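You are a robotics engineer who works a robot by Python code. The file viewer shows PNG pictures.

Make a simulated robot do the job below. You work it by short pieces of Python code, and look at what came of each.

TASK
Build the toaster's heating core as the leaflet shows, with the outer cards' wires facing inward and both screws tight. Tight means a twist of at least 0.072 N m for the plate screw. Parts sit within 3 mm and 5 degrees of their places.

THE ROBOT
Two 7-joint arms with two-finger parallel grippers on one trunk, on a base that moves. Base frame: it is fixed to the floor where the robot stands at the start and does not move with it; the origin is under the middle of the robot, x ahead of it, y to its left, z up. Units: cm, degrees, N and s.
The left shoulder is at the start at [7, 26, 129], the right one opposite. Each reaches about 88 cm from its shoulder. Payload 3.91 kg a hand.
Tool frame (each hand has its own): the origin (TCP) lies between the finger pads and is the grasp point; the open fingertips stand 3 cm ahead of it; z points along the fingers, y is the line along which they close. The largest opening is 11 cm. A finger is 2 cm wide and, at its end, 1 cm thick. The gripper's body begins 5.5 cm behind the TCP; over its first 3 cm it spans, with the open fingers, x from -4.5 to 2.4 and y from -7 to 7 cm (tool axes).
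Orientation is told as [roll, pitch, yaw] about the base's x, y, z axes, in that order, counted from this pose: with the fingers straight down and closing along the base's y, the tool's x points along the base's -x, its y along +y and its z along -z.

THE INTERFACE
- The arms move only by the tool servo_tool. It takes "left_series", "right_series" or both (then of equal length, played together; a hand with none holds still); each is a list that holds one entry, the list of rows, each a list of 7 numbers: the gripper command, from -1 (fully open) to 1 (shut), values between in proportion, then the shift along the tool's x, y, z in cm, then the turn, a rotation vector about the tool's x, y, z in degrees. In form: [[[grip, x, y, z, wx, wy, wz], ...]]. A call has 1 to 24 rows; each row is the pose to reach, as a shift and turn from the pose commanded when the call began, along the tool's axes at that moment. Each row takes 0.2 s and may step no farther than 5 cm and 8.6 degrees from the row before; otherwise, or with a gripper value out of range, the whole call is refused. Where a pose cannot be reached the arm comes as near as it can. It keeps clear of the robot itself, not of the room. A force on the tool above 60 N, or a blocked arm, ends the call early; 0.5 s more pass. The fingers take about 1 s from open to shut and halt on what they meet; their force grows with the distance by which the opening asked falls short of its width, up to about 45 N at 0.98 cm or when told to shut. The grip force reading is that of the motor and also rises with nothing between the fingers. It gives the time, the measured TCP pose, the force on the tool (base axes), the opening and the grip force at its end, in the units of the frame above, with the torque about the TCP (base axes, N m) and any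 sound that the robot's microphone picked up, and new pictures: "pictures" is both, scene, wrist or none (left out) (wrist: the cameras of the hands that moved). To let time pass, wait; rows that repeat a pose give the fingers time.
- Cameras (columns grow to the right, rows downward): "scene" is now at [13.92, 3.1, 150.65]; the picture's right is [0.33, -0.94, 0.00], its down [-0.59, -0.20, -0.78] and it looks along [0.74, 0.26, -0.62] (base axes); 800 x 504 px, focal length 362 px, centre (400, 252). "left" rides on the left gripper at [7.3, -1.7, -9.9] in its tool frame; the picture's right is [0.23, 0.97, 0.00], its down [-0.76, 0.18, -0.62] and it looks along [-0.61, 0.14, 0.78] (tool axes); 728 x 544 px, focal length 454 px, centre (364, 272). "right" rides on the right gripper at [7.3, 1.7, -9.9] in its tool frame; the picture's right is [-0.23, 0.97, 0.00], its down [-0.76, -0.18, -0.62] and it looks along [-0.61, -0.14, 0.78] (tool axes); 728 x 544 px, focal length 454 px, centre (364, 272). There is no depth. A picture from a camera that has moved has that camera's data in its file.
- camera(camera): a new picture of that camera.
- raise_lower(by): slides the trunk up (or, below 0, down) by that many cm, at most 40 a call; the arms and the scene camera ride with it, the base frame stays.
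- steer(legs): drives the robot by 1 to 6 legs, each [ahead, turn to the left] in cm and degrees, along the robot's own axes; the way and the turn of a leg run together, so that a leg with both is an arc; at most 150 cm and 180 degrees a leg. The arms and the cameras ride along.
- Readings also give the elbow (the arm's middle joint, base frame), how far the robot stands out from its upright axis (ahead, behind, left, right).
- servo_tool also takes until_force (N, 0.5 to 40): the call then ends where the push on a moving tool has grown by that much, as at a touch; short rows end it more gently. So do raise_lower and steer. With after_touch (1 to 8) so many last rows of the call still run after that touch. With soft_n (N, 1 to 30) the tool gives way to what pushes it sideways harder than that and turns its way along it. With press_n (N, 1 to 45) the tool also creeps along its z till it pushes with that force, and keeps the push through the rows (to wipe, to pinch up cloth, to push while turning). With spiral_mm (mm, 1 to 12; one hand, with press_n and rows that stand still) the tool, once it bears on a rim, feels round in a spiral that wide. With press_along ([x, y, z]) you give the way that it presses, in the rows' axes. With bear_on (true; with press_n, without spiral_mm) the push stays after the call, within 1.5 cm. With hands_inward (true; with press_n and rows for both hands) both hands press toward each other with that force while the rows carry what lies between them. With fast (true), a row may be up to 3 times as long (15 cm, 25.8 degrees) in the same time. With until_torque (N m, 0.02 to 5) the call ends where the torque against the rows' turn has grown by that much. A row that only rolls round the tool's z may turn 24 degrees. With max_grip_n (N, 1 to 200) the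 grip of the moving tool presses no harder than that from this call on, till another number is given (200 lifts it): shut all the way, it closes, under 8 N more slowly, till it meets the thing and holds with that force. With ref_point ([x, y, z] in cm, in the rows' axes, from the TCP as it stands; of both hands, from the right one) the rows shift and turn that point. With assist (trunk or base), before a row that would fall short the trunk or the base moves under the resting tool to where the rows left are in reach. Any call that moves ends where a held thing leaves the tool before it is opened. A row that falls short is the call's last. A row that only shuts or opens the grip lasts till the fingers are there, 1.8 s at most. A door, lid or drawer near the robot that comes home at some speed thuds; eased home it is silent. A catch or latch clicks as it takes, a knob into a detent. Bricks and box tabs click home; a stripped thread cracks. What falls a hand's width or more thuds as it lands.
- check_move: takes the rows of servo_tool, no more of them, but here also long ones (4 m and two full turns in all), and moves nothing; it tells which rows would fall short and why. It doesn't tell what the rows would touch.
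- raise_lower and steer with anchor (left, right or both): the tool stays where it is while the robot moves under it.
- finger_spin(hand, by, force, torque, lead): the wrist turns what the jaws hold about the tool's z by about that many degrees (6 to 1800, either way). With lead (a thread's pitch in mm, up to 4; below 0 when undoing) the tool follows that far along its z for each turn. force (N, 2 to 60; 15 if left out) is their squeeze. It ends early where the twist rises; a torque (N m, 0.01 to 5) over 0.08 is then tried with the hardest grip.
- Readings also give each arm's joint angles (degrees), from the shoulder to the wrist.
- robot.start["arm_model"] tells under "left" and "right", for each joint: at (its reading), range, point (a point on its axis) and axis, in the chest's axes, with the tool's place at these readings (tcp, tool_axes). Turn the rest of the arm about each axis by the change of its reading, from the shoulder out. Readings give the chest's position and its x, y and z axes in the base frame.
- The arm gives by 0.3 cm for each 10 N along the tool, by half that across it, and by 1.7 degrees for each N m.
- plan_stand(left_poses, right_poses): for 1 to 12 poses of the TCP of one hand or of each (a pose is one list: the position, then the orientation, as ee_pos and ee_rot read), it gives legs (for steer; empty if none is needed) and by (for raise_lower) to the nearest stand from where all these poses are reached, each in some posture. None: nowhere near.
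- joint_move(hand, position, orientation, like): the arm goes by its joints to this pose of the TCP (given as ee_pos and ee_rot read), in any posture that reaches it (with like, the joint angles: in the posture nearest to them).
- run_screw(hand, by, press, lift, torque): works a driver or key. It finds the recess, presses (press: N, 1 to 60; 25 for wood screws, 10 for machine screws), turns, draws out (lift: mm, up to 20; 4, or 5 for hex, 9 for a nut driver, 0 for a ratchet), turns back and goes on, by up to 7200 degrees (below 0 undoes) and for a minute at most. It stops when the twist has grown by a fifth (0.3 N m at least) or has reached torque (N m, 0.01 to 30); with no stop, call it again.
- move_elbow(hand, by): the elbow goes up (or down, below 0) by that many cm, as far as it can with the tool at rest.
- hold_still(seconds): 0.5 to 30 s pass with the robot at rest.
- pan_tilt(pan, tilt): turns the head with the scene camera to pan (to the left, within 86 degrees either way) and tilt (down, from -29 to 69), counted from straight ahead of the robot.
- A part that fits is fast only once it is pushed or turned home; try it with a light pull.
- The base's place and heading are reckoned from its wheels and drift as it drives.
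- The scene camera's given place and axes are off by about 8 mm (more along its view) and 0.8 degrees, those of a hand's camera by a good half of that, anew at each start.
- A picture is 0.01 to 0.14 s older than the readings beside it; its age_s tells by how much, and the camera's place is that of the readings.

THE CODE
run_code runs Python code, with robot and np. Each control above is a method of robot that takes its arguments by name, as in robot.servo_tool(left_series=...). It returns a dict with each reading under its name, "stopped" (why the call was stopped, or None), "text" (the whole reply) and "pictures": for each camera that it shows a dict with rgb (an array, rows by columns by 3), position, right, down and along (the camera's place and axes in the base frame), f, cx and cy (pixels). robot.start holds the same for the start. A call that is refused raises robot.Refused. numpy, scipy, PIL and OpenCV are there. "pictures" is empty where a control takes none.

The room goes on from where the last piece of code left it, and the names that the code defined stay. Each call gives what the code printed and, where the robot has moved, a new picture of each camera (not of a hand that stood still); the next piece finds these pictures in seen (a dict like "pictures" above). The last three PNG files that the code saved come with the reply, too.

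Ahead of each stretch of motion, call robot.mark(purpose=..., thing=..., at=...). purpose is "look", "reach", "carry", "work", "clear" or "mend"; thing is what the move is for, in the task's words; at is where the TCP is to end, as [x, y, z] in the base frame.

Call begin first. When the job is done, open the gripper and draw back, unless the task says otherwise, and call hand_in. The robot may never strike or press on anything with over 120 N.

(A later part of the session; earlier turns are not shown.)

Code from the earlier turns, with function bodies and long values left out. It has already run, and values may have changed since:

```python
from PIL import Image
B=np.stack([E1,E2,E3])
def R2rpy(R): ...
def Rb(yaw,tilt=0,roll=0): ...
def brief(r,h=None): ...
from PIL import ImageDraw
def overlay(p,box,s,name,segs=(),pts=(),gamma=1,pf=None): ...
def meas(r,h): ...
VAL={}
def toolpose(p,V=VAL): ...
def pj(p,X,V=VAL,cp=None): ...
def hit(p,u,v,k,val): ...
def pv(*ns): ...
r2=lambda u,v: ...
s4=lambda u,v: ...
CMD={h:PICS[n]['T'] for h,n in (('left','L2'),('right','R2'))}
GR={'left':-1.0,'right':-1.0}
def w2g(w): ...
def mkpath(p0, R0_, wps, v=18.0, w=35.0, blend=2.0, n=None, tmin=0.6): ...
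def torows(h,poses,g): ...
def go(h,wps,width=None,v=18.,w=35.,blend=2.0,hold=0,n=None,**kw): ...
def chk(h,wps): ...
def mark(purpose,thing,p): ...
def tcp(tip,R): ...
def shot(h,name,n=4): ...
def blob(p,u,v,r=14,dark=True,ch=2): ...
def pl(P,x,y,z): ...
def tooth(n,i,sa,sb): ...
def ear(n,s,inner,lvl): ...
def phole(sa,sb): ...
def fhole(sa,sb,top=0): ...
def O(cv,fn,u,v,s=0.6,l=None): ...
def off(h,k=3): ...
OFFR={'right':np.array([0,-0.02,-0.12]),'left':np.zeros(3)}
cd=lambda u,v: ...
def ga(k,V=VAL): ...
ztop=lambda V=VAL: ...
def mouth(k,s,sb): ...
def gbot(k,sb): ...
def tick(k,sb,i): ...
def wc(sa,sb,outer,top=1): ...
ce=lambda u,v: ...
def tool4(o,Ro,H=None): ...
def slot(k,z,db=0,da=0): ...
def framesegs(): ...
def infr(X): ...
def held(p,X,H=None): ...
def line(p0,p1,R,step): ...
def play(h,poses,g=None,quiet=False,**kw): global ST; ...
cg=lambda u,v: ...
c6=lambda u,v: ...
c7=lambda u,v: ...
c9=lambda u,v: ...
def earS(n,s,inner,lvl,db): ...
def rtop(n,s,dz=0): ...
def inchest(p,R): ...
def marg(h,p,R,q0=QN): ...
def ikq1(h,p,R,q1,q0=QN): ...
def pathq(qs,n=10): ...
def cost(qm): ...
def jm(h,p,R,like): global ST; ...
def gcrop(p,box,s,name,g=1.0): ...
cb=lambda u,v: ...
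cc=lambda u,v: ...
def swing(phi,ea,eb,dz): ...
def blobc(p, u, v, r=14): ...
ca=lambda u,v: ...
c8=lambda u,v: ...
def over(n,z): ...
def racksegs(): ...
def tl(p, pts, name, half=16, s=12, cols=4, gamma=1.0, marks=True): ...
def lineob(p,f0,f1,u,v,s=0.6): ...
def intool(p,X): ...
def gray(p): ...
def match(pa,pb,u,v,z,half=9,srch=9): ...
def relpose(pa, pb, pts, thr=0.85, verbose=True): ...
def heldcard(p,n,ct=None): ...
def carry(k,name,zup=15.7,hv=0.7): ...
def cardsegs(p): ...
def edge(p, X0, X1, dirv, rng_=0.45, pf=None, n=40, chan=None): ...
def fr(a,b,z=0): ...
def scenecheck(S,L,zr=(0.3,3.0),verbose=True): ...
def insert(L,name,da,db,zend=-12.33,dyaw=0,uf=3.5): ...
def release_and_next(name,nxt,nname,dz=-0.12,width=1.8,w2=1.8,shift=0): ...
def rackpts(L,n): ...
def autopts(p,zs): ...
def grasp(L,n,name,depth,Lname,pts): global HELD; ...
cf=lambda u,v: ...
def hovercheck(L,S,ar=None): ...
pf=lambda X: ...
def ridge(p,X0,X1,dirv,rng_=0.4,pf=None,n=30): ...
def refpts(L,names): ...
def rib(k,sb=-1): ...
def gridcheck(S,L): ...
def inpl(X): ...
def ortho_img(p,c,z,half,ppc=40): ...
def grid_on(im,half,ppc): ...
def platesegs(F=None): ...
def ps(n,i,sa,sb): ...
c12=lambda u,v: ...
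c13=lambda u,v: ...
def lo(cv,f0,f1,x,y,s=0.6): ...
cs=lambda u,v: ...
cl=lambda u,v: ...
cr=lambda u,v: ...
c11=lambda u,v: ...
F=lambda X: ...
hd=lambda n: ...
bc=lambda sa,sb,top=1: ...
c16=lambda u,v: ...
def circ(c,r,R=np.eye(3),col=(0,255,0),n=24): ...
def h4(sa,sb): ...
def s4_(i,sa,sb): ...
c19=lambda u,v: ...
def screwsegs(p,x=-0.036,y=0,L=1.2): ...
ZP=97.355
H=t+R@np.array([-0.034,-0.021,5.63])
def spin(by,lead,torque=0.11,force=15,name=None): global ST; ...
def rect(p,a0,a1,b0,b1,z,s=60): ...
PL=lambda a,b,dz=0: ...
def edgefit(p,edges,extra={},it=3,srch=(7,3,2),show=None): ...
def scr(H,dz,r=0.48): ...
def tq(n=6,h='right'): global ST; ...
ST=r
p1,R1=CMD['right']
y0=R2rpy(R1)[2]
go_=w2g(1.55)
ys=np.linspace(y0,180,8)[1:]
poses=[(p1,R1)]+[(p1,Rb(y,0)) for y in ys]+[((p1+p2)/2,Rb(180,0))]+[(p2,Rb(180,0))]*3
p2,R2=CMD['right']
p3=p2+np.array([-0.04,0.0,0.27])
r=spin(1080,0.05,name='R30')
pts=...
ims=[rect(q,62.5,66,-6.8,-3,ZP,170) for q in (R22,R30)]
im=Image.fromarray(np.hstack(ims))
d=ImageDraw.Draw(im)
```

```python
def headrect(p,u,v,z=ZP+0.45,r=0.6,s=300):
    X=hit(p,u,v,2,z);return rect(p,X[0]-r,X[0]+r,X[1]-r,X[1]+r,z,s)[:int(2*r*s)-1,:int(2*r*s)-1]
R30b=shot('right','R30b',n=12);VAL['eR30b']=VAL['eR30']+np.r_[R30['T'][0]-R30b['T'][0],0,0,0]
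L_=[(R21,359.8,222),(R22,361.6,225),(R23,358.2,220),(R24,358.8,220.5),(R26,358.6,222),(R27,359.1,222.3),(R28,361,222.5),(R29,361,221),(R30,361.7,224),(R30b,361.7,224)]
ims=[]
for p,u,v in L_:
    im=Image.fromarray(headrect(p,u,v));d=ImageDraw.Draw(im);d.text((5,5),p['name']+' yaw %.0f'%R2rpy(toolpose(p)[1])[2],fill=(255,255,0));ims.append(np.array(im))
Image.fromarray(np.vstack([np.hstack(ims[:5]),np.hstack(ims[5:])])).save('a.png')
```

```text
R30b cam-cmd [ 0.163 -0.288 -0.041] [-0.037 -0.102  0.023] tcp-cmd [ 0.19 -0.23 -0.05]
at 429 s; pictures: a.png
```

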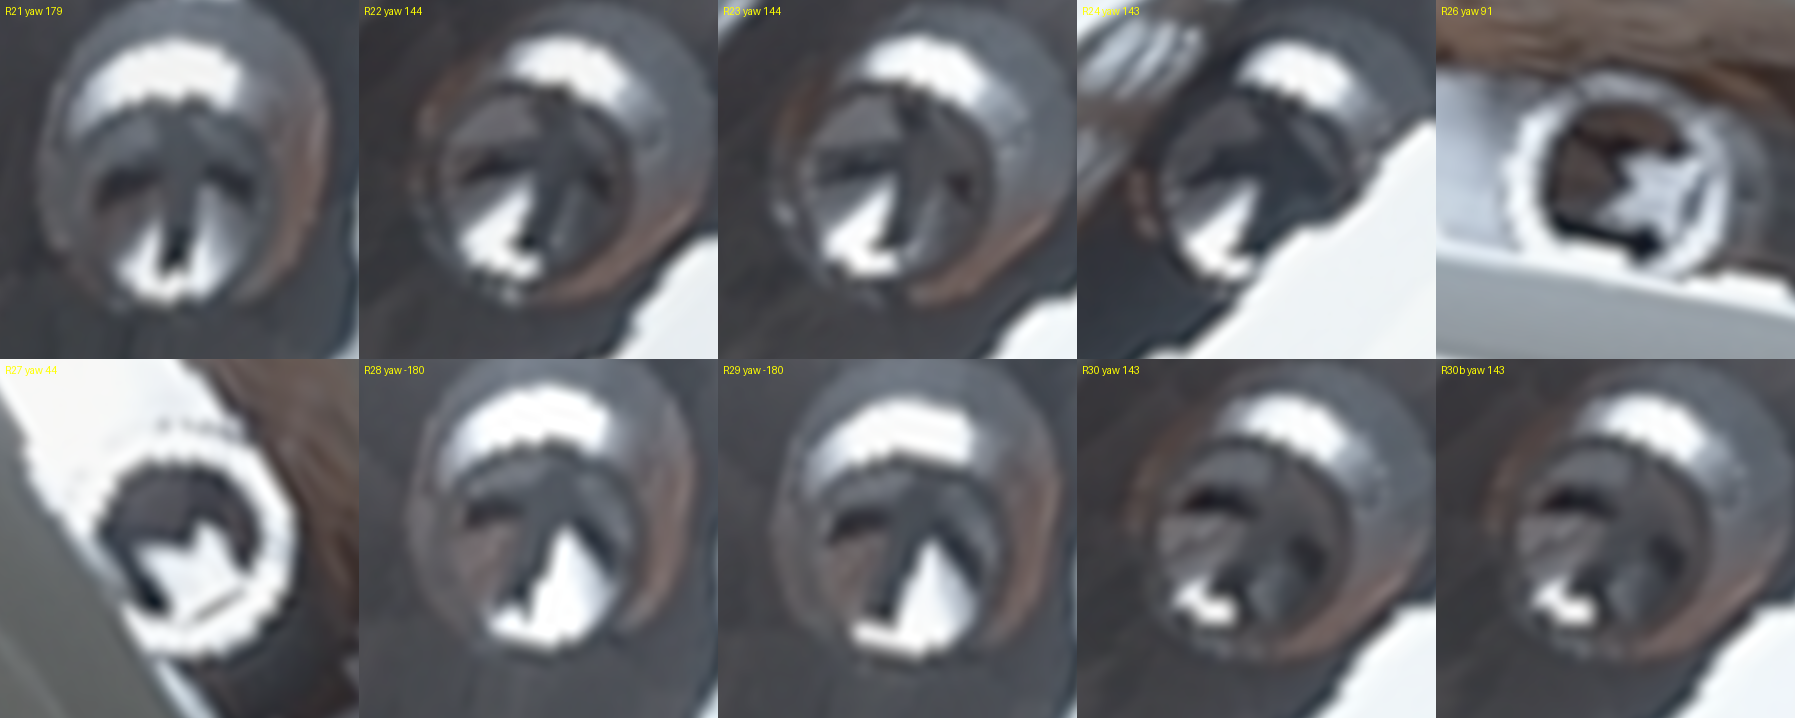

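```python
p1,R1=CMD['right']
y0=R2rpy(R1)[2]
d=np.array([-0.12,0.04,-0.03])
p2=p1+d;R2=Rb(y0,0)
mark('work','screw',p2+OFFR['right'])
r=play('right',[(p2,R2),(p2,R2)],g=[GR['right'],1.0],max_grip_n=28)
T0=tq(2)
p=shot('right','R31')
rows=[[1.0,0,0,0,0,0,2.0*(i+1)] for i in range(18)]
r=robot.servo_tool(right_series=[rows],until_torque=0.12);ST=r;brief(r,'right')
print([l for l in r['text'].split('\n') if not l.startswith(('left_','right_','time_s','trunk','robot x','stands','chest','head '))])
m=meas(r,'right');yaw=R2rpy(m[1])[2];CMD['right']=(p2,Rb(yaw,0))
T1=tq(4)
p=shot('right','R32')
ims=[]
for p in (R31,R32):
    gcrop(p,(330,190,390,250),12,'b.png',0.8);ims.append(np.array(Image.open('b.png')))
Image.fromarray(np.hstack(ims)).save('b.png')
```

```text
right board pos [ 64.115  -4.743 100.7  ] rpy [  0.1   0.1 142.3] F [-0.707  0.425  0.2  ] T [-0.002 -0.041  0.01 ] w 0.72 gf 25.3 q [105.5, 15.6, -96.4, 114.5, -81.9, 12.6, 54.6]
 t 430.7 stopped None chest [17.85, 3.99, 120.25] [0.0, 0.0001, 1.0] []
  meas-goal [ 0.186 -0.128 -0.02 ] [-0.14  -0.018 -0.1  ]
   ["right joints allow a turn about the tool's z of: [110.0, -230.0]"]
Tz [-0.02 -0.05] mean T [-0.04   0.    -0.035] F [-0.27 -0.18  0.65]
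R31 cam-cmd [ 0.17   0.021 -0.171] [-0.061 -0.059 -0.043] tcp-cmd [ 0.186 -0.128 -0.02 ]
right board pos [ 64.055  -4.63  100.77 ] rpy [ -0.3   0.  106.8] F [2.341 2.526 0.9  ] T [-0.006 -0.019  0.06 ] w 0.71 gf 24.9 q [113.8, 14.1, -108.0, 115.6, -69.4, 15.5, 92.0]
 t 438.0 stopped None chest [18.03, 4.13, 120.09] [0.0006, 0.0006, 1.0] []
["right joints allow a turn about the tool's z of: [80.0, -270.0]"]
Tz [0.07 0.03 0.04 0.02] mean T [ 0.055 -0.005  0.04 ] F [ 2.56  2.07 -0.11]
R32 cam-cmd [ 0.315 -0.108 -0.038] [ 0.035 -0.268 -0.105] tcp-cmd [ 0.126 -0.015  0.05 ]
at 440 s; pictures: scene, right, b.png
```

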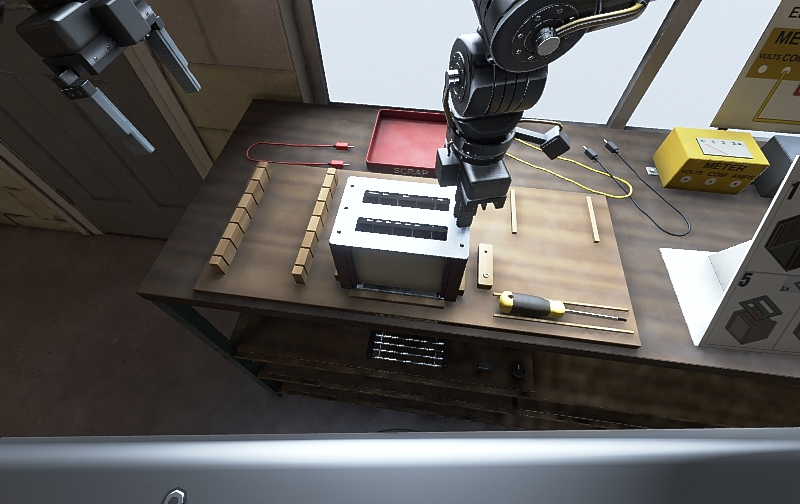

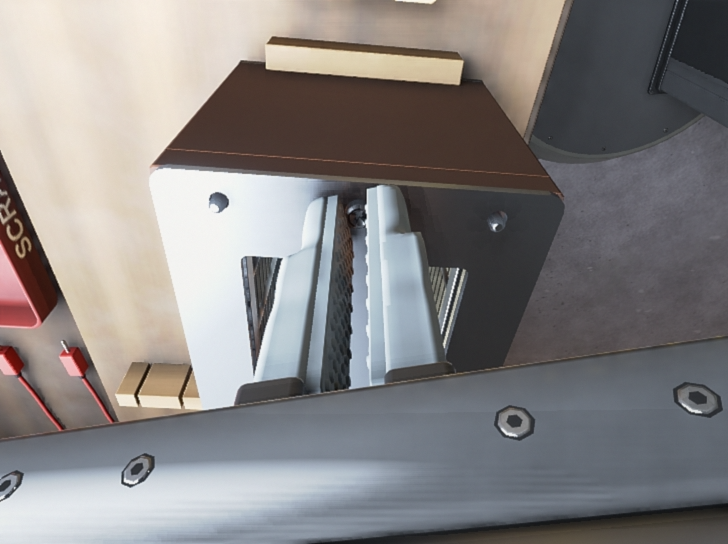

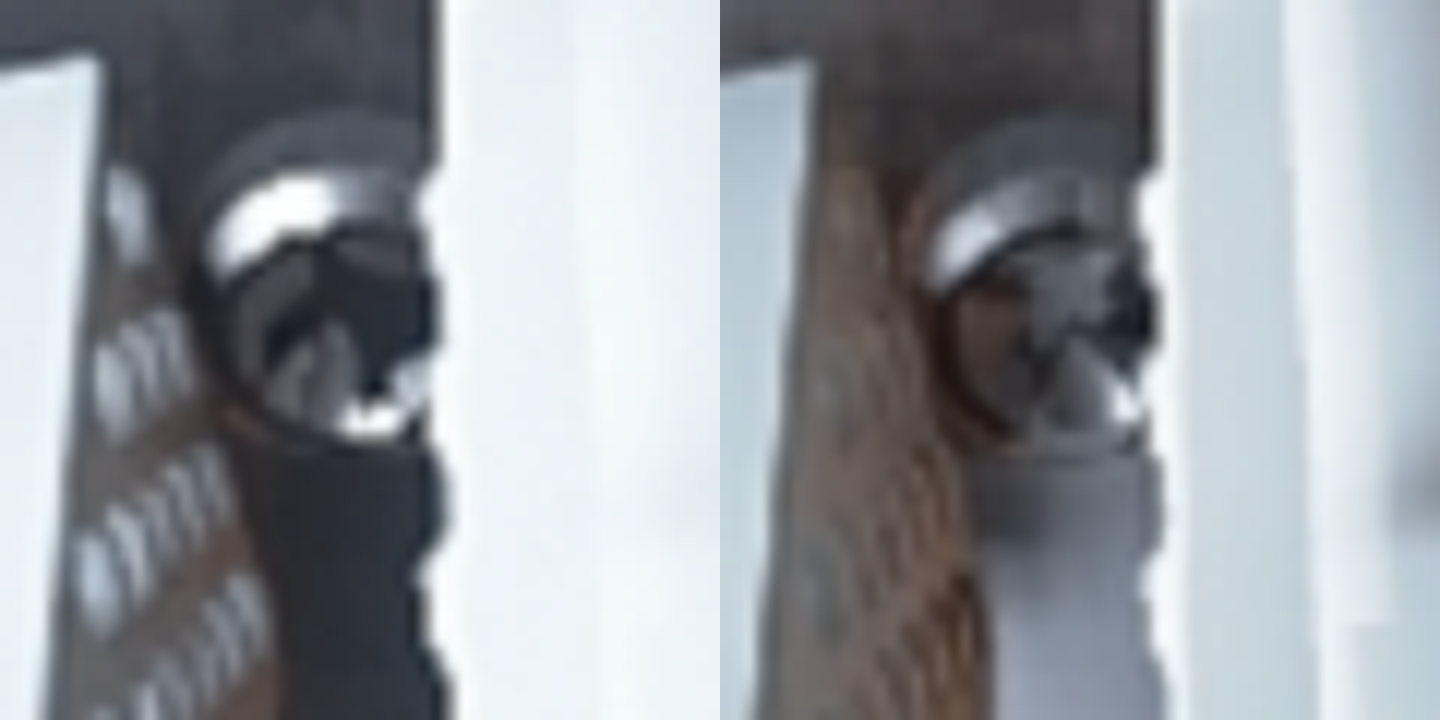

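```python
p1,R1=CMD['right']
p2=p1+np.array([0.0,0.0,-0.2])
mark('work','screw',p2+OFFR['right'])
go_=w2g(1.3)
r=play('right',[(p1,R1),(p2,R1),(p2,R1),(p2,R1),(p2,R1)],g=go_,max_grip_n=200)
print(B@np.array(r.get('right_mean force')))
p=shot('right','R33')
gcrop(p,(300,160,420,280),8,'b.png',0.8)
```

```text
right board pos [ 64.066  -4.696 100.63 ] rpy [ -0.2   0.  106.7] F [-0.22  -0.037  3.3  ] T [-0.029  0.009  0.03 ] w 1.36 gf 0.8 q [113.5, 14.1, -108.0, 115.6, -69.4, 15.4, 92.1]
 t 441.6 stopped None chest [17.99, 3.97, 120.1] [-0.0002, 0.0001, 1.0] []
  meas-goal [ 0.138 -0.081  0.11 ] [ 0.058 -0.192 -0.1  ]
   ["right joints allow a turn about the tool's z of: [80.0, -270.0]"]
[-0.155 -0.13   2.19 ]
R33 cam-cmd [ 0.085 -0.115 -0.045] [-0.032 -0.153 -0.174] tcp-cmd [ 0.138 -0.081  0.11 ]
at 442 s; pictures: scene, right, b.png
```

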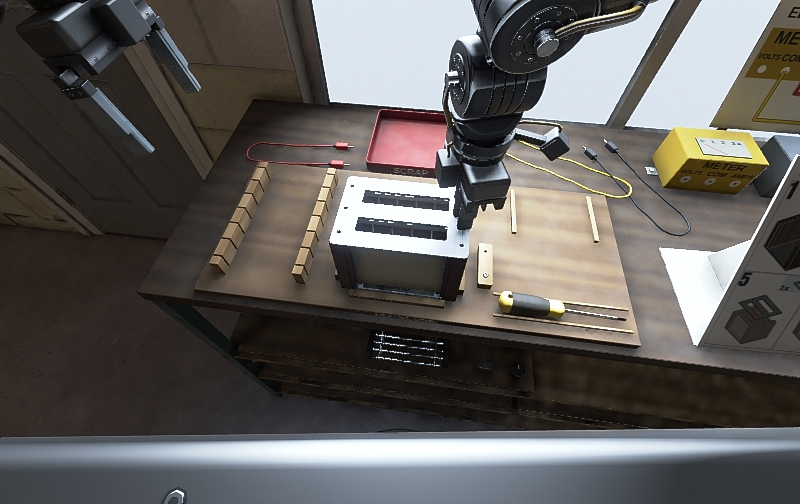

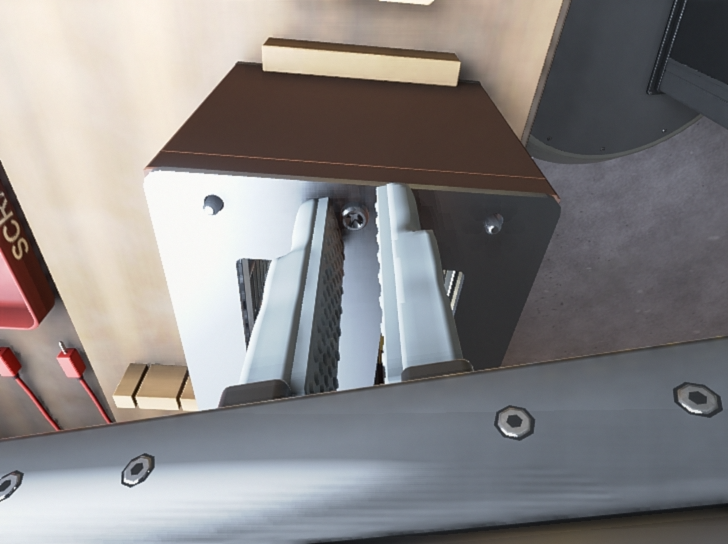

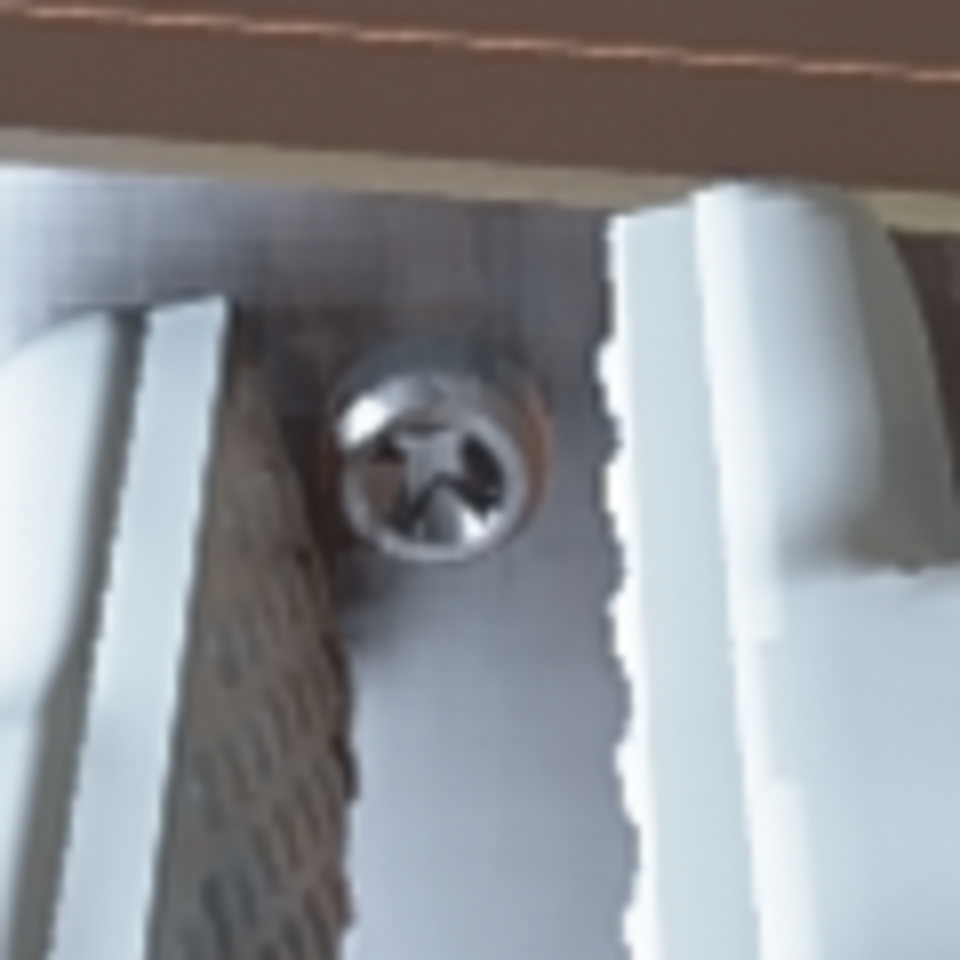

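```python
p1,R1=CMD['right']
p2=p1+np.array([0.14,0.02,0.09])
mark('work','screw',p2+OFFR['right'])
r=play('right',[(p2,R1),(p2,R1)],g=[GR['right'],1.0])
T0=tq(3)
p=shot('right','R34')
rows=[[1.0,0,0,0,0,0,2.0*(i+1)] for i in range(16)]
r=robot.servo_tool(right_series=[rows],until_torque=0.15);ST=r;brief(r,'right')
print([l for l in r['text'].split('\n') if not l.startswith(('left_','right_','time_s','trunk','robot x','stands','chest','head '))])
m=meas(r,'right');yaw=R2rpy(m[1])[2];CMD['right']=(p2,Rb(yaw,0))
T1=tq(8)
p=shot('right','R35')
ims=[]
for p in (R34,R35):
    gcrop(p,(330,190,390,250),12,'b.png',0.8);ims.append(np.array(Image.open('b.png')))
Image.fromarray(np.hstack(ims)).save('b.png')
```

```text
right board pos [ 64.155  -4.713 100.63 ] rpy [ -0.2   0.  106.7] F [-0.664  1.249 -0.6  ] T [ 0.06  -0.008  0.   ] w 0.77 gf 44.8 q [113.5, 14.2, -108.0, 115.3, -69.4, 15.5, 91.6]
 t 442.3 stopped None chest [18.0, 3.98, 120.1] [-0.0001, 0.0001, 1.0] []
  meas-goal [ 0.087 -0.118  0.02 ] [ 0.058 -0.192 -0.1  ]
   ["right joints allow a turn about the tool's z of: [80.0, -270.0]"]
Tz [-0.01  0.03  0.05] mean T [0.013 0.037 0.023] F [-0.75  0.27  0.64]
R34 cam-cmd [ 0.129 -0.175 -0.08 ] [ 0.075 -0.018 -0.051] tcp-cmd [ 0.087 -0.118  0.02 ]
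right board pos [ 64.164  -4.684 100.63 ] rpy [ 0.1  0.1 74.8] F [-0.914  1.116  1.8  ] T [0.063 0.002 0.09 ] w 0.76 gf 44.6 q [114.4, 13.9, -109.4, 115.2, -68.0, 16.0, 123.6]
 t 448.5 stopped None chest [17.98, 4.01, 120.1] [-0.0002, 0.0004, 1.0] []
["right joints allow a turn about the tool's z of: [50.0, -300.0]"]
Tz [ 0.01  0.02  0.01 -0.04  0.02  0.01  0.   -0.02] mean T [0.044 0.039 0.001] F [-1.07  2.37  0.26]
R35 cam-cmd [ 0.133 -0.223 -0.08 ] [-0.022  0.117 -0.26 ] tcp-cmd [ 0.102 -0.102  0.02 ]
at 453 s; pictures: scene, right, b.png
```

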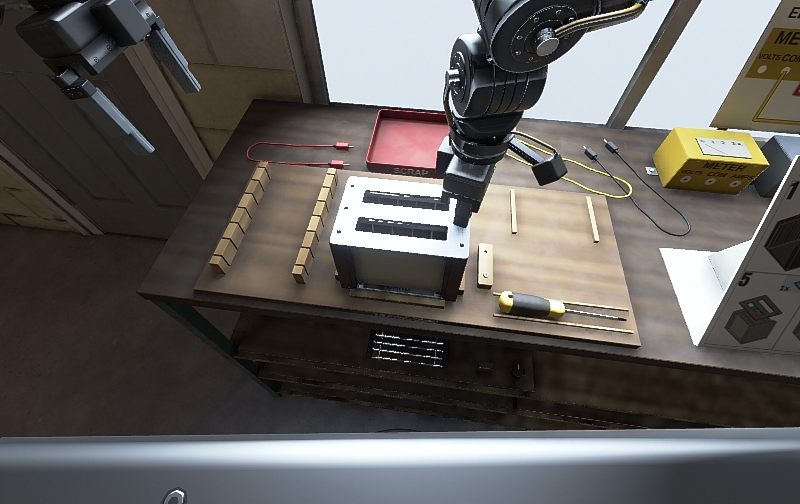

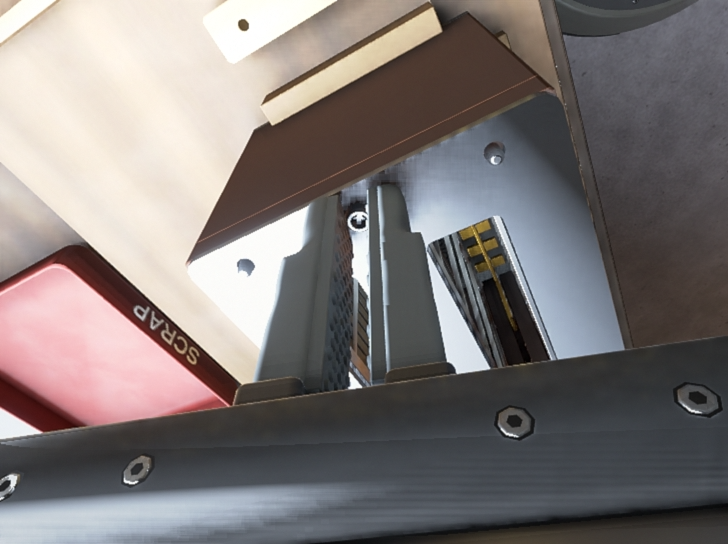

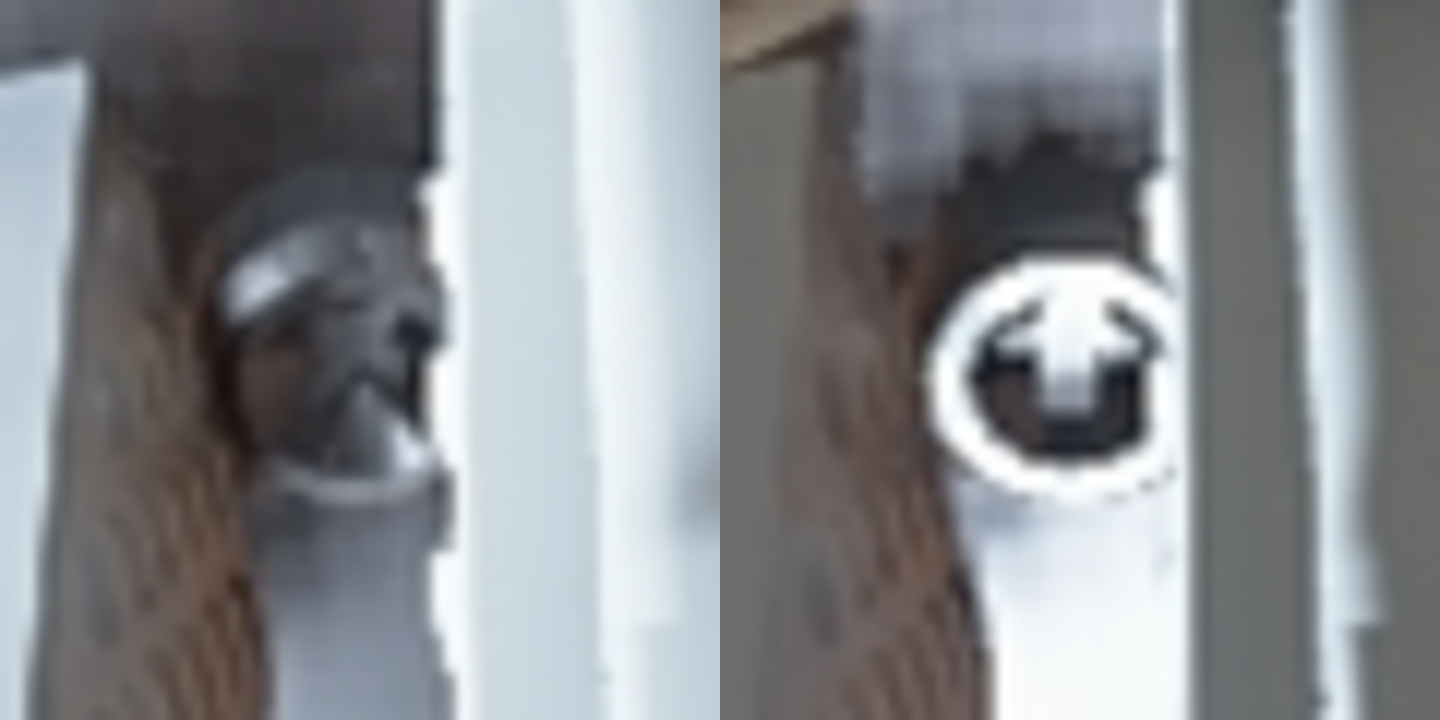

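```python
p2,R1=CMD['right']
y=R2rpy(R1)[2]
mark('work','screw',p2+OFFR['right'])
TT=[]
for i in range(8):
    y-=4
    r=play('right',[(p2,Rb(y,0))],quiet=True);TT.append(r['right_ft_torque'][2]);print(r['time_s'],r['right_ft_torque'],r['right_contact_force'],r['right_width'],r['stopped'],[l for l in r['text'].split('\n') if 'sound' in l or 'hear' in l])
print(np.mean(TT))
p=shot('right','R36')
ims=[]
for p in (R35,R36):
    gcrop(p,(330,190,390,250),12,'b.png',0.8);ims.append(np.array(Image.open('b.png')))
Image.fromarray(np.hstack(ims)).save('b.png')
```

```text
453.5 [-0.02, 0.05, 0.03] [-0.5, -1.2, -0.6] 0.76 None []
454.0 [0.02, 0.01, 0.16] [-1.2, -0.5, -0.3] 0.76 None []
454.5 [-0.01, 0.05, 0.11] [-0.4, 0.2, 0.2] 0.78 None []
455.2 [-0.08, -0.02, 0.12] [-0.4, 0.6, -0.3] 0.77 None []
455.8 [0.0, -0.05, 0.14] [-1.3, -0.1, 0.2] 0.77 None []
456.3 [0.02, 0.0, 0.12] [1.8, -0.1, 0.8] 0.77 None []
456.8 [-0.01, -0.05, 0.08] [0.1, -0.8, 0.3] 0.75 None []
457.3 [0.03, 0.02, 0.07] [-1.3, -0.1, 0.2] 0.79 None []
0.10375000000000001
R36 cam-cmd [ 0.102 -0.114 -0.039] [-0.268  0.104  0.046] tcp-cmd [ 0.323 -0.096 -0.05 ]
at 457 s; pictures: scene, right, b.png
```

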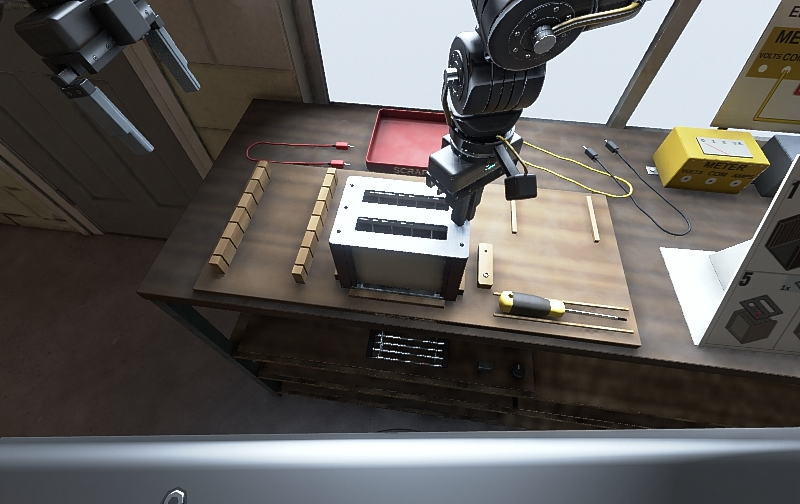

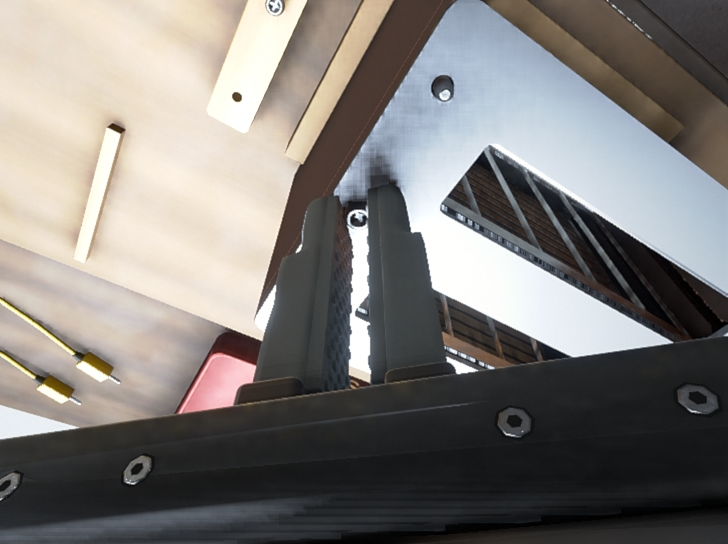

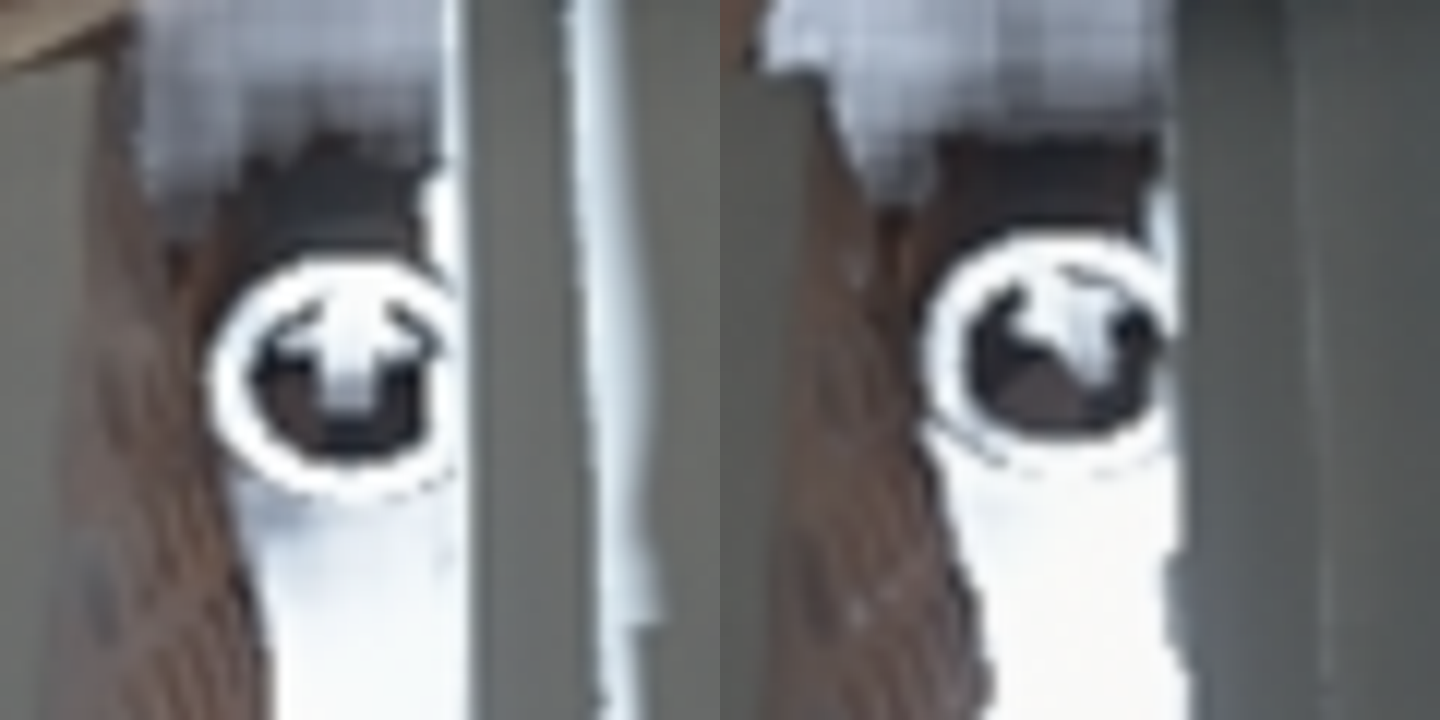

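```python
L=shot('left','L48')
pa=L46
print('L46 e',VAL.get('eL46'))
tb=[(278,97,85.5),(300,63,84),(340,108,85.5),(381,118,85.5),(421,127,85.5),(461,137,85.5),(497,147,85.5),(534,156,85.5),(290,148,85.0),(390,170,85.0),(594,148,84),(648,160,84)]
relpose(pa,L48,tb)
for u,v,z in [(325,259,ZP),(273,250,ZP+0.2),(377,270,ZP+0.2),(248,236,ZP-0.3),(401,262,ZP-0.3),(276,267,ZP),(304,271,ZP),(337,278,ZP),(364,282,ZP),(275,142,84.2),(402,172,84.2)]:
    X,q,dx,sc=match(pa,L48,u,v,z,half=6,srch=5);Y=hit(L48,q[0],q[1],2,z);print((u,v),X.round(2),'shift',(Y-X).round(2),round(sc,2))
ims=[]
for p in (L46,L48):
    gcrop(p,(220,100,440,340),4,'b.png',0.8);ims.append(np.array(Image.open('b.png')))
Image.fromarray(np.hstack(ims)).save('b.png')
```

```text
L48 cam-cmd [ 0.123 -0.105  0.136] [ 0.176  0.343 -0.054] tcp-cmd [0.074 0.019 0.12 ]
L46 e None
12 matches [np.float64(1.0), np.float64(0.99), np.float64(1.0), np.float64(0.99), np.float64(1.0), np.float64(0.99), np.float64(1.0), np.float64(0.99), np.float64(1.0), np.float64(0.99), np.float64(0.99), np.float64(0.99)] res [ 0.   0.1 -0.1  0.   0.   0.  -0.   0.1 -0.   0.2 -0.   0.  -0.  -0.   0.1 -0.1  0.1  0.   0.  -0.1 -0.  -0.1  0.  -0.1] 
 e [ 0.083  0.036 -0.034  0.009  0.009  0.047] +- [0.032 0.033 0.037]
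(325, 259) [64.42 12.61 97.36] shift [ 0.04 -0.24  0.  ] 0.87
(273, 250) [60.08 12.73 97.56] shift [-0.01 -0.12  0.  ] 0.97
(377, 270) [68.91 12.71 97.56] shift [ 0.01 -0.13  0.  ] 0.95
(248, 236) [57.92 13.28 97.06] shift [-0.01 -0.11  0.  ] 0.97
(401, 262) [70.72 13.73 97.06] shift [ 0.02 -0.12  0.  ] 0.98
(276, 267) [60.47 10.33 97.36] shift [-0.   -0.03  0.  ] 0.89
(304, 271) [62.9  10.5  97.36] shift [-0.   -0.18  0.  ] 0.98
(337, 278) [65.85 10.38 97.36] shift [ 0.   -0.18  0.  ] 0.99
(364, 282) [68.27 10.52 97.36] shift [-0.03 -0.2   0.  ] 0.93
(275, 142) [57.78 13.32 84.2 ] shift [-0.   -0.08  0.  ] 0.99
(402, 172) [70.95 13.12 84.2 ] shift [-0.04 -0.11  0.  ] 0.99
at 457 s; pictures: b.png
```

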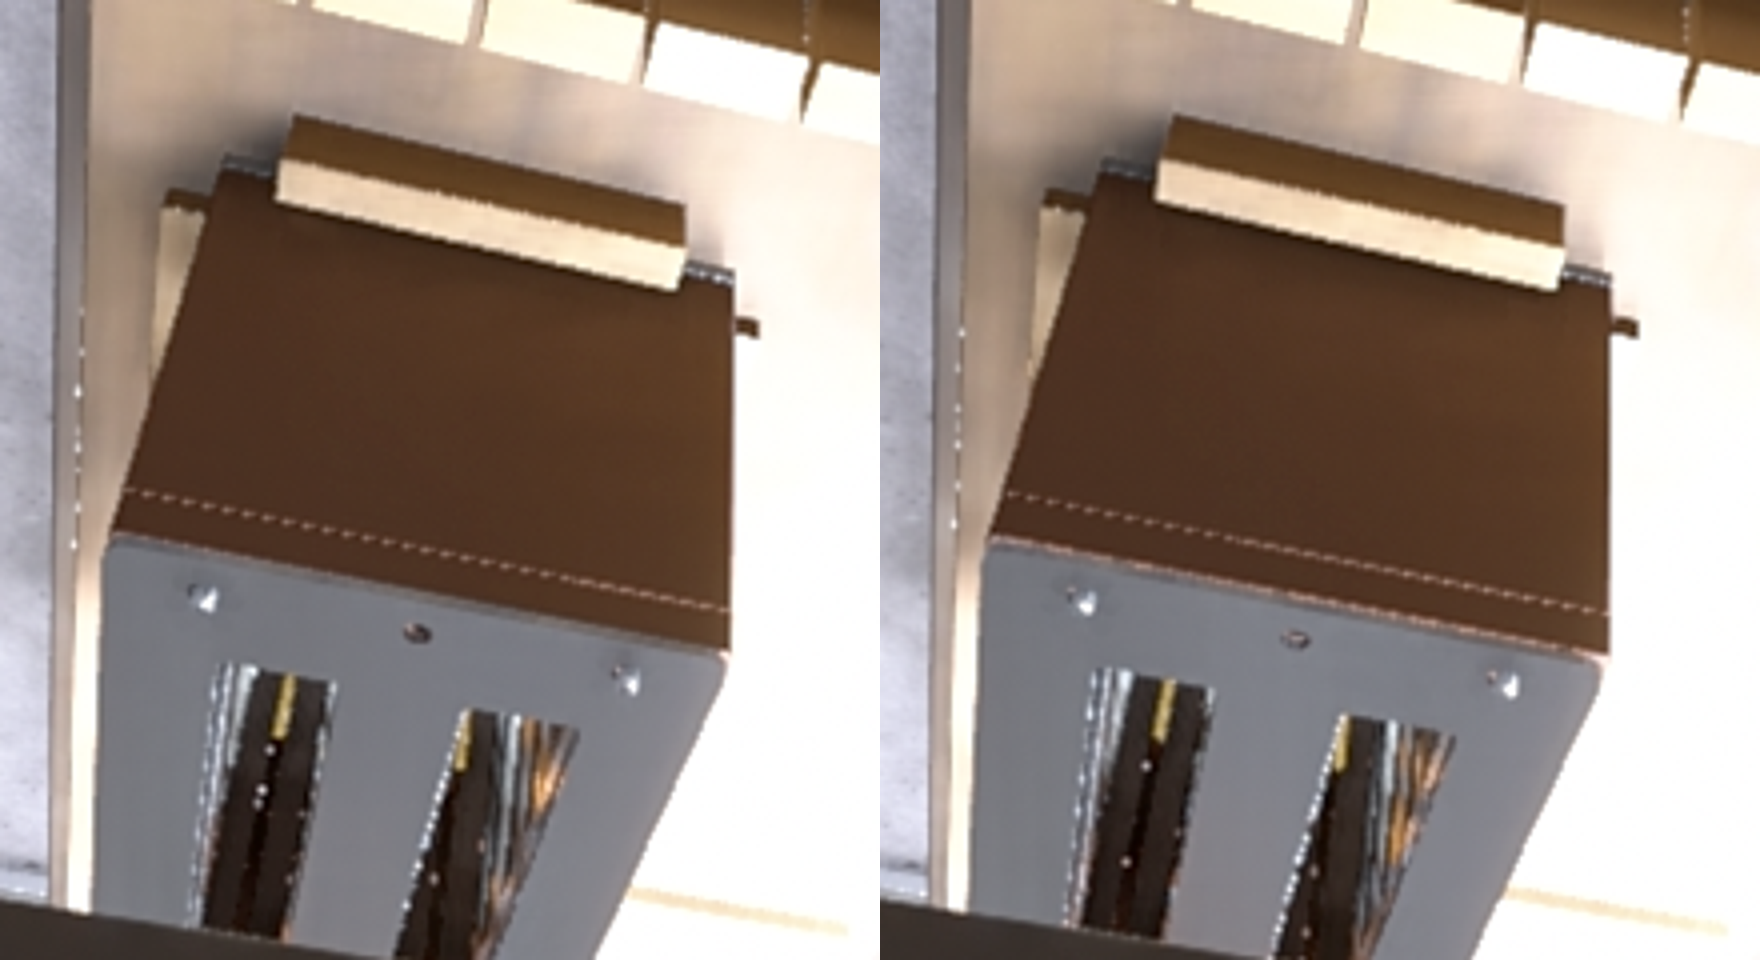

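```python
p0,R0c=CMD['right']
SF=np.array([62.574,-10.638,85.225]);Rp=Rb(89.6,0);offp=np.array([0.06,-0.17,-0.15])
pre=SF+0.4*Rp[:,0]+[0,0,6.2]-offp
wps=[(p0+[0,0,2.2],R0c),(np.array([pre[0],pre[1],101.5]),Rp),(pre,Rp)]
chk('right',wps)
mark('clear','screw',p0+[0,0,2.2]+OFFR['right'])
poses=[(p0,R0c)]+mkpath(p0,R0c,wps,v=13,w=35,blend=2.0)
print(len(poses))
r=play('right',poses[:4],g=w2g(2.0),quiet=True) if False else None
mark('reach','second screw',pre+offp)
r=play('right',poses,g=w2g(2.0))
p=shot('right','R37')
Image.fromarray(R16['rgb']).save('a.png')
```

```text
every row is in reach
15
right board pos [ 62.764 -11.043  91.54 ] rpy [ 0.1  0.1 89.3] F [ 0.058  0.191 -0.1  ] T [-0.016  0.015 -0.01 ] w 1.96 gf 0.0 q [104.9, 21.0, -116.8, 122.7, -64.8, 0.7, 107.3]
 t 460.8 stopped None chest [17.94, 4.13, 120.23] [0.0, 0.0004, 1.0] []
  meas-goal [ 0.253 -0.175 -0.035] [-0.099  0.101 -0.3  ]
   ["right joints allow a turn about the tool's z of: [60.0, -280.0]"]
R37 cam-cmd [ 0.147 -0.15  -0.058] [-0.183 -0.004 -0.215] tcp-cmd [ 0.253 -0.175 -0.035]
at 461 s; pictures: scene, right, a.png
```

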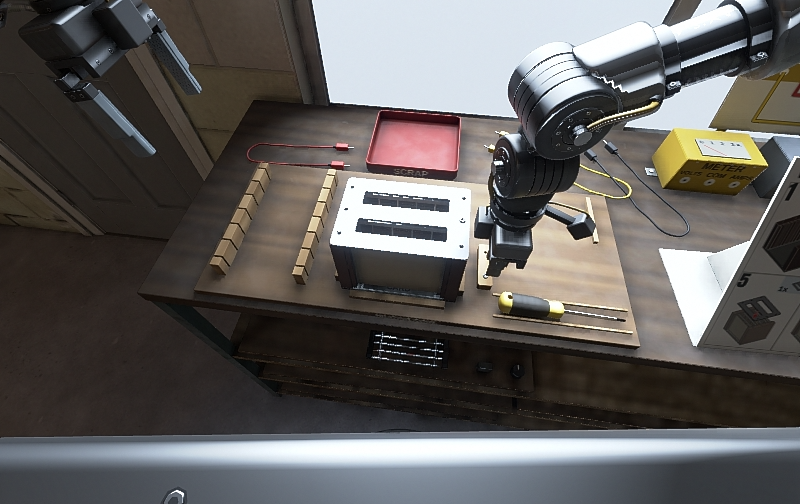

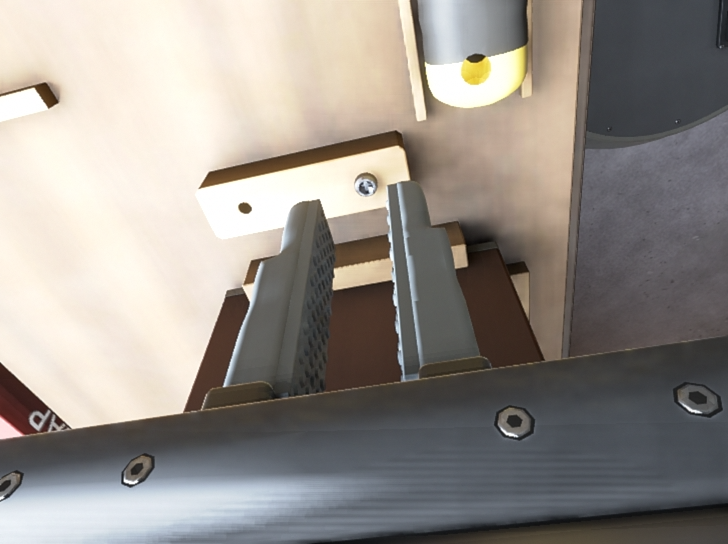

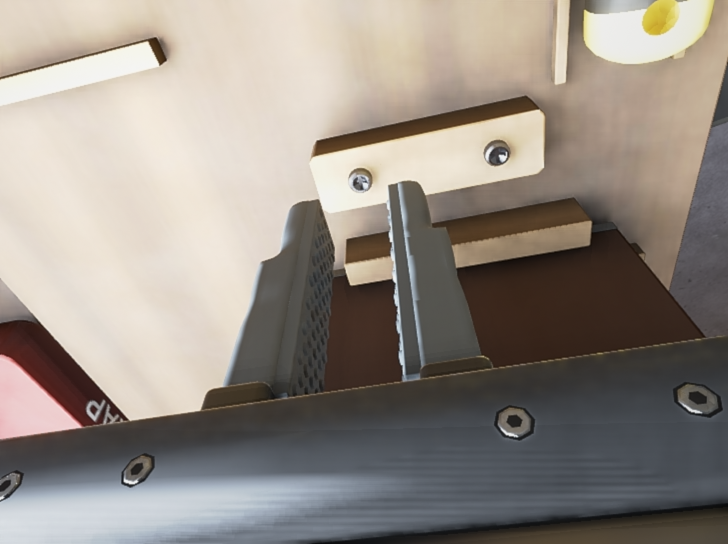

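```python
pts=[(497,153,85.55),(543,112,85.225),(543,172,85.225),(311,158,85.225),(527,97,83.8),(317,142,83.8),(560,83,84),(592,218,85.1),(591,243,85.1),(659,17,86.6),(159,52,84.4)]
relpose(R16,R37,pts,thr=0.8)
p=R37;print(toolpose(p)[0],toolpose(p)[0]-CMD['right'][0],'screw',intool(p,SF),'R16:',intool(R16,[67.557,-10.649,85.225]))
ims=[]
for q,X in((R16,np.array([67.557,-10.649,85.225])),(R37,SF)):
    c=pj(q,X);box=(int(c[0]-25),int(c[1]-22),int(c[0]+25),int(c[1]+28))
    overlay(q,box,12,'c.png',scr(X,0.0),pf=lambda Y:pj(q,Y),gamma=1);ims.append(np.array(Image.open('c.png')))
Image.fromarray(np.hstack(ims)).save('c.png')
```

```text
8 matches [np.float64(0.94), np.float64(0.95), np.float64(0.97), np.float64(0.96), np.float64(0.97), np.float64(0.87), np.float64(0.99), np.float64(0.88)] res [ 0.   0.2 -0.   0.1 -0.  -0.1  0.1  0.2 -0.  -0.1  0.1  0.1 -0.  -0.5 -0.1 -0.1] 
 e [-0.033 -0.076  0.079 -0.007 -0.009  0.009] +- [0.041 0.016 0.034]
[ 62.678 -11.107  91.607] [ 0.167 -0.239  0.032] screw [-0.484  0.105  6.381] R16: [-0.042 -0.007  5.893]
at 461 s; pictures: c.png
```

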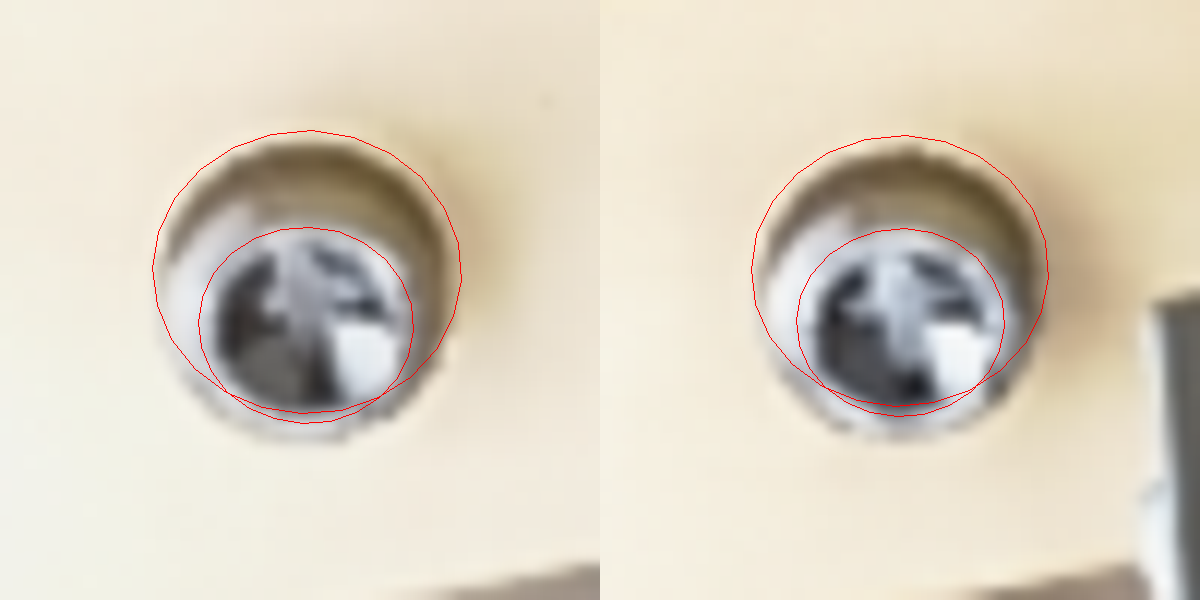

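```python
p0,Rp=CMD['right']
sh=np.array([-0.105,0.05,0])
p1=p0+sh+[0,0,-3.40]
mark('reach','second screw',p1+[0.17,-0.24,0])
zs=[0.3,0.8,1.3,1.8,2.3,2.7,3.0,3.2,3.33,3.40,3.40,3.40]
poses=[(p0+sh*min(1,z/1.3)+[0,0,-z],Rp) for z in zs]
r=play('right',poses,g=w2g(1.6),until_force=5)
print(r.get('right_mean force'))
p=shot('right','R38');relpose(R37,R38,[(366,184,85.55),(405,148,85.225),(199,189,85.225),(245,208,85.225),(220,239,85.225),(398,131,83.8),(209,173,83.8),(421,120,84),(476,68,86.6),(52,92,84.4)],thr=0.8)
print(intool(p,SF))
```

```text
right board pos [ 62.441 -11.038  88.44 ] rpy [-0.1 -0.1 89.3] F [2.051 0.21  3.7  ] T [0.015 0.048 0.   ] w 1.56 gf 0.1 q [100.6, 20.3, -118.2, 120.8, -63.9, -3.6, 105.9]
 t 463.4 stopped None chest [17.95, 4.1, 120.23] [0.0001, 0.0001, 1.0] []
  meas-goal [ 0.035 -0.22   0.265] [ 0.099 -0.101 -0.3  ]
   ["right joints allow a turn about the tool's z of: [60.0, -280.0]"]
[1.85, 0.01, 4.23]
R38 cam-cmd [ 0.1   -0.211  0.16 ] [-0.055 -0.07  -0.321] tcp-cmd [ 0.035 -0.22   0.265]
8 matches [np.float64(0.89), np.float64(1.0), np.float64(1.0), np.float64(0.99), np.float64(0.99), np.float64(1.0), np.float64(0.99), np.float64(0.82)] res [-6.2  0.2 -0.1 -0.1  0.  -0.   0.2  0.1 -0.  -0.  -0.  -0.1  0.2 -0.1  0.1  0.1] 
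 e [ 0.091 -0.061 -0.109 -0.001  0.004 -0.016] +- [0.007 0.01  0.032]
[-0.455  0.001  3.054]
at 463 s; pictures: scene, right
```

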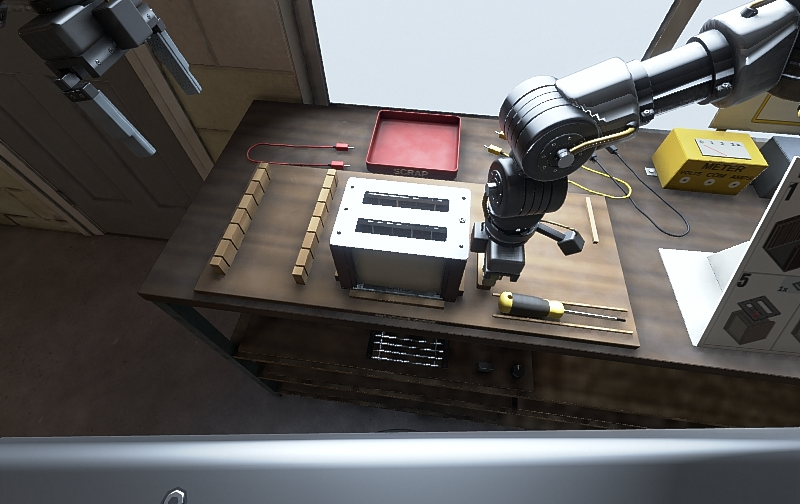

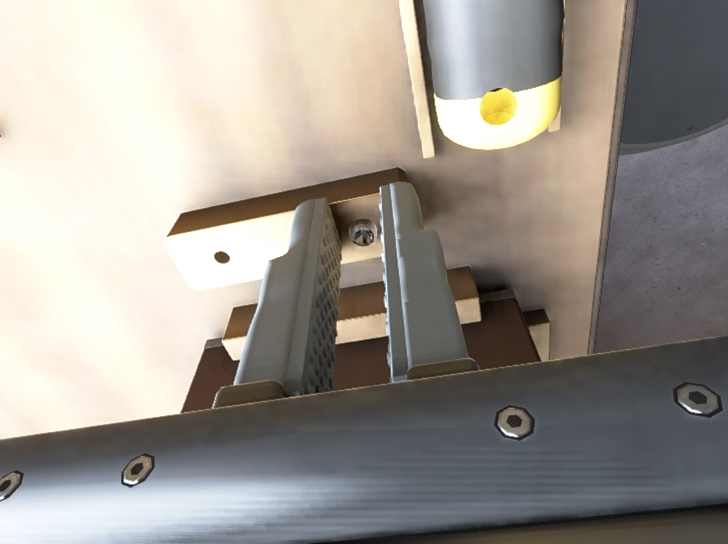

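```python
p0,Rp=CMD['right']
p1=p0+[0.02,0,0.10]
R180=Rb(180,0)
HL=np.array([64.27,12.53,ZP])
hov=np.array([HL[0]+0.455-0.12,HL[1]+0.17,103.1])
wps=[(np.r_[p1[:2],95.5],Rp),(np.r_[p1[:2]+[0.2,0],104.2],Rb(108,0)),(hov+[0,-1.5,0.9],Rb(177,0)),(hov,R180)]
chk('right',wps)
mark('reach','second screw',p1+[0.1,-0.2,0.1])
r=play('right',[(p1,Rp),(p1,Rp)],g=[GR['right'],1.0],max_grip_n=20)
```

```text
every row is in reach
right board pos [ 62.287 -10.96   88.42 ] rpy [-0.1 -0.1 89.3] F [-0.526 -1.721  3.9  ] T [-0.013  0.025  0.04 ] w 0.81 gf 31.2 q [100.6, 20.2, -118.2, 120.9, -64.0, -3.7, 106.2]
 t 465.0 stopped None chest [17.93, 4.09, 120.23] [0.0, 0.0001, 1.0] []
  meas-goal [-0.139 -0.142  0.145] [ 0.099 -0.101 -0.3  ]
   ["right joints allow a turn about the tool's z of: [60.0, -280.0]"]
at 465 s; pictures: scene, right
```

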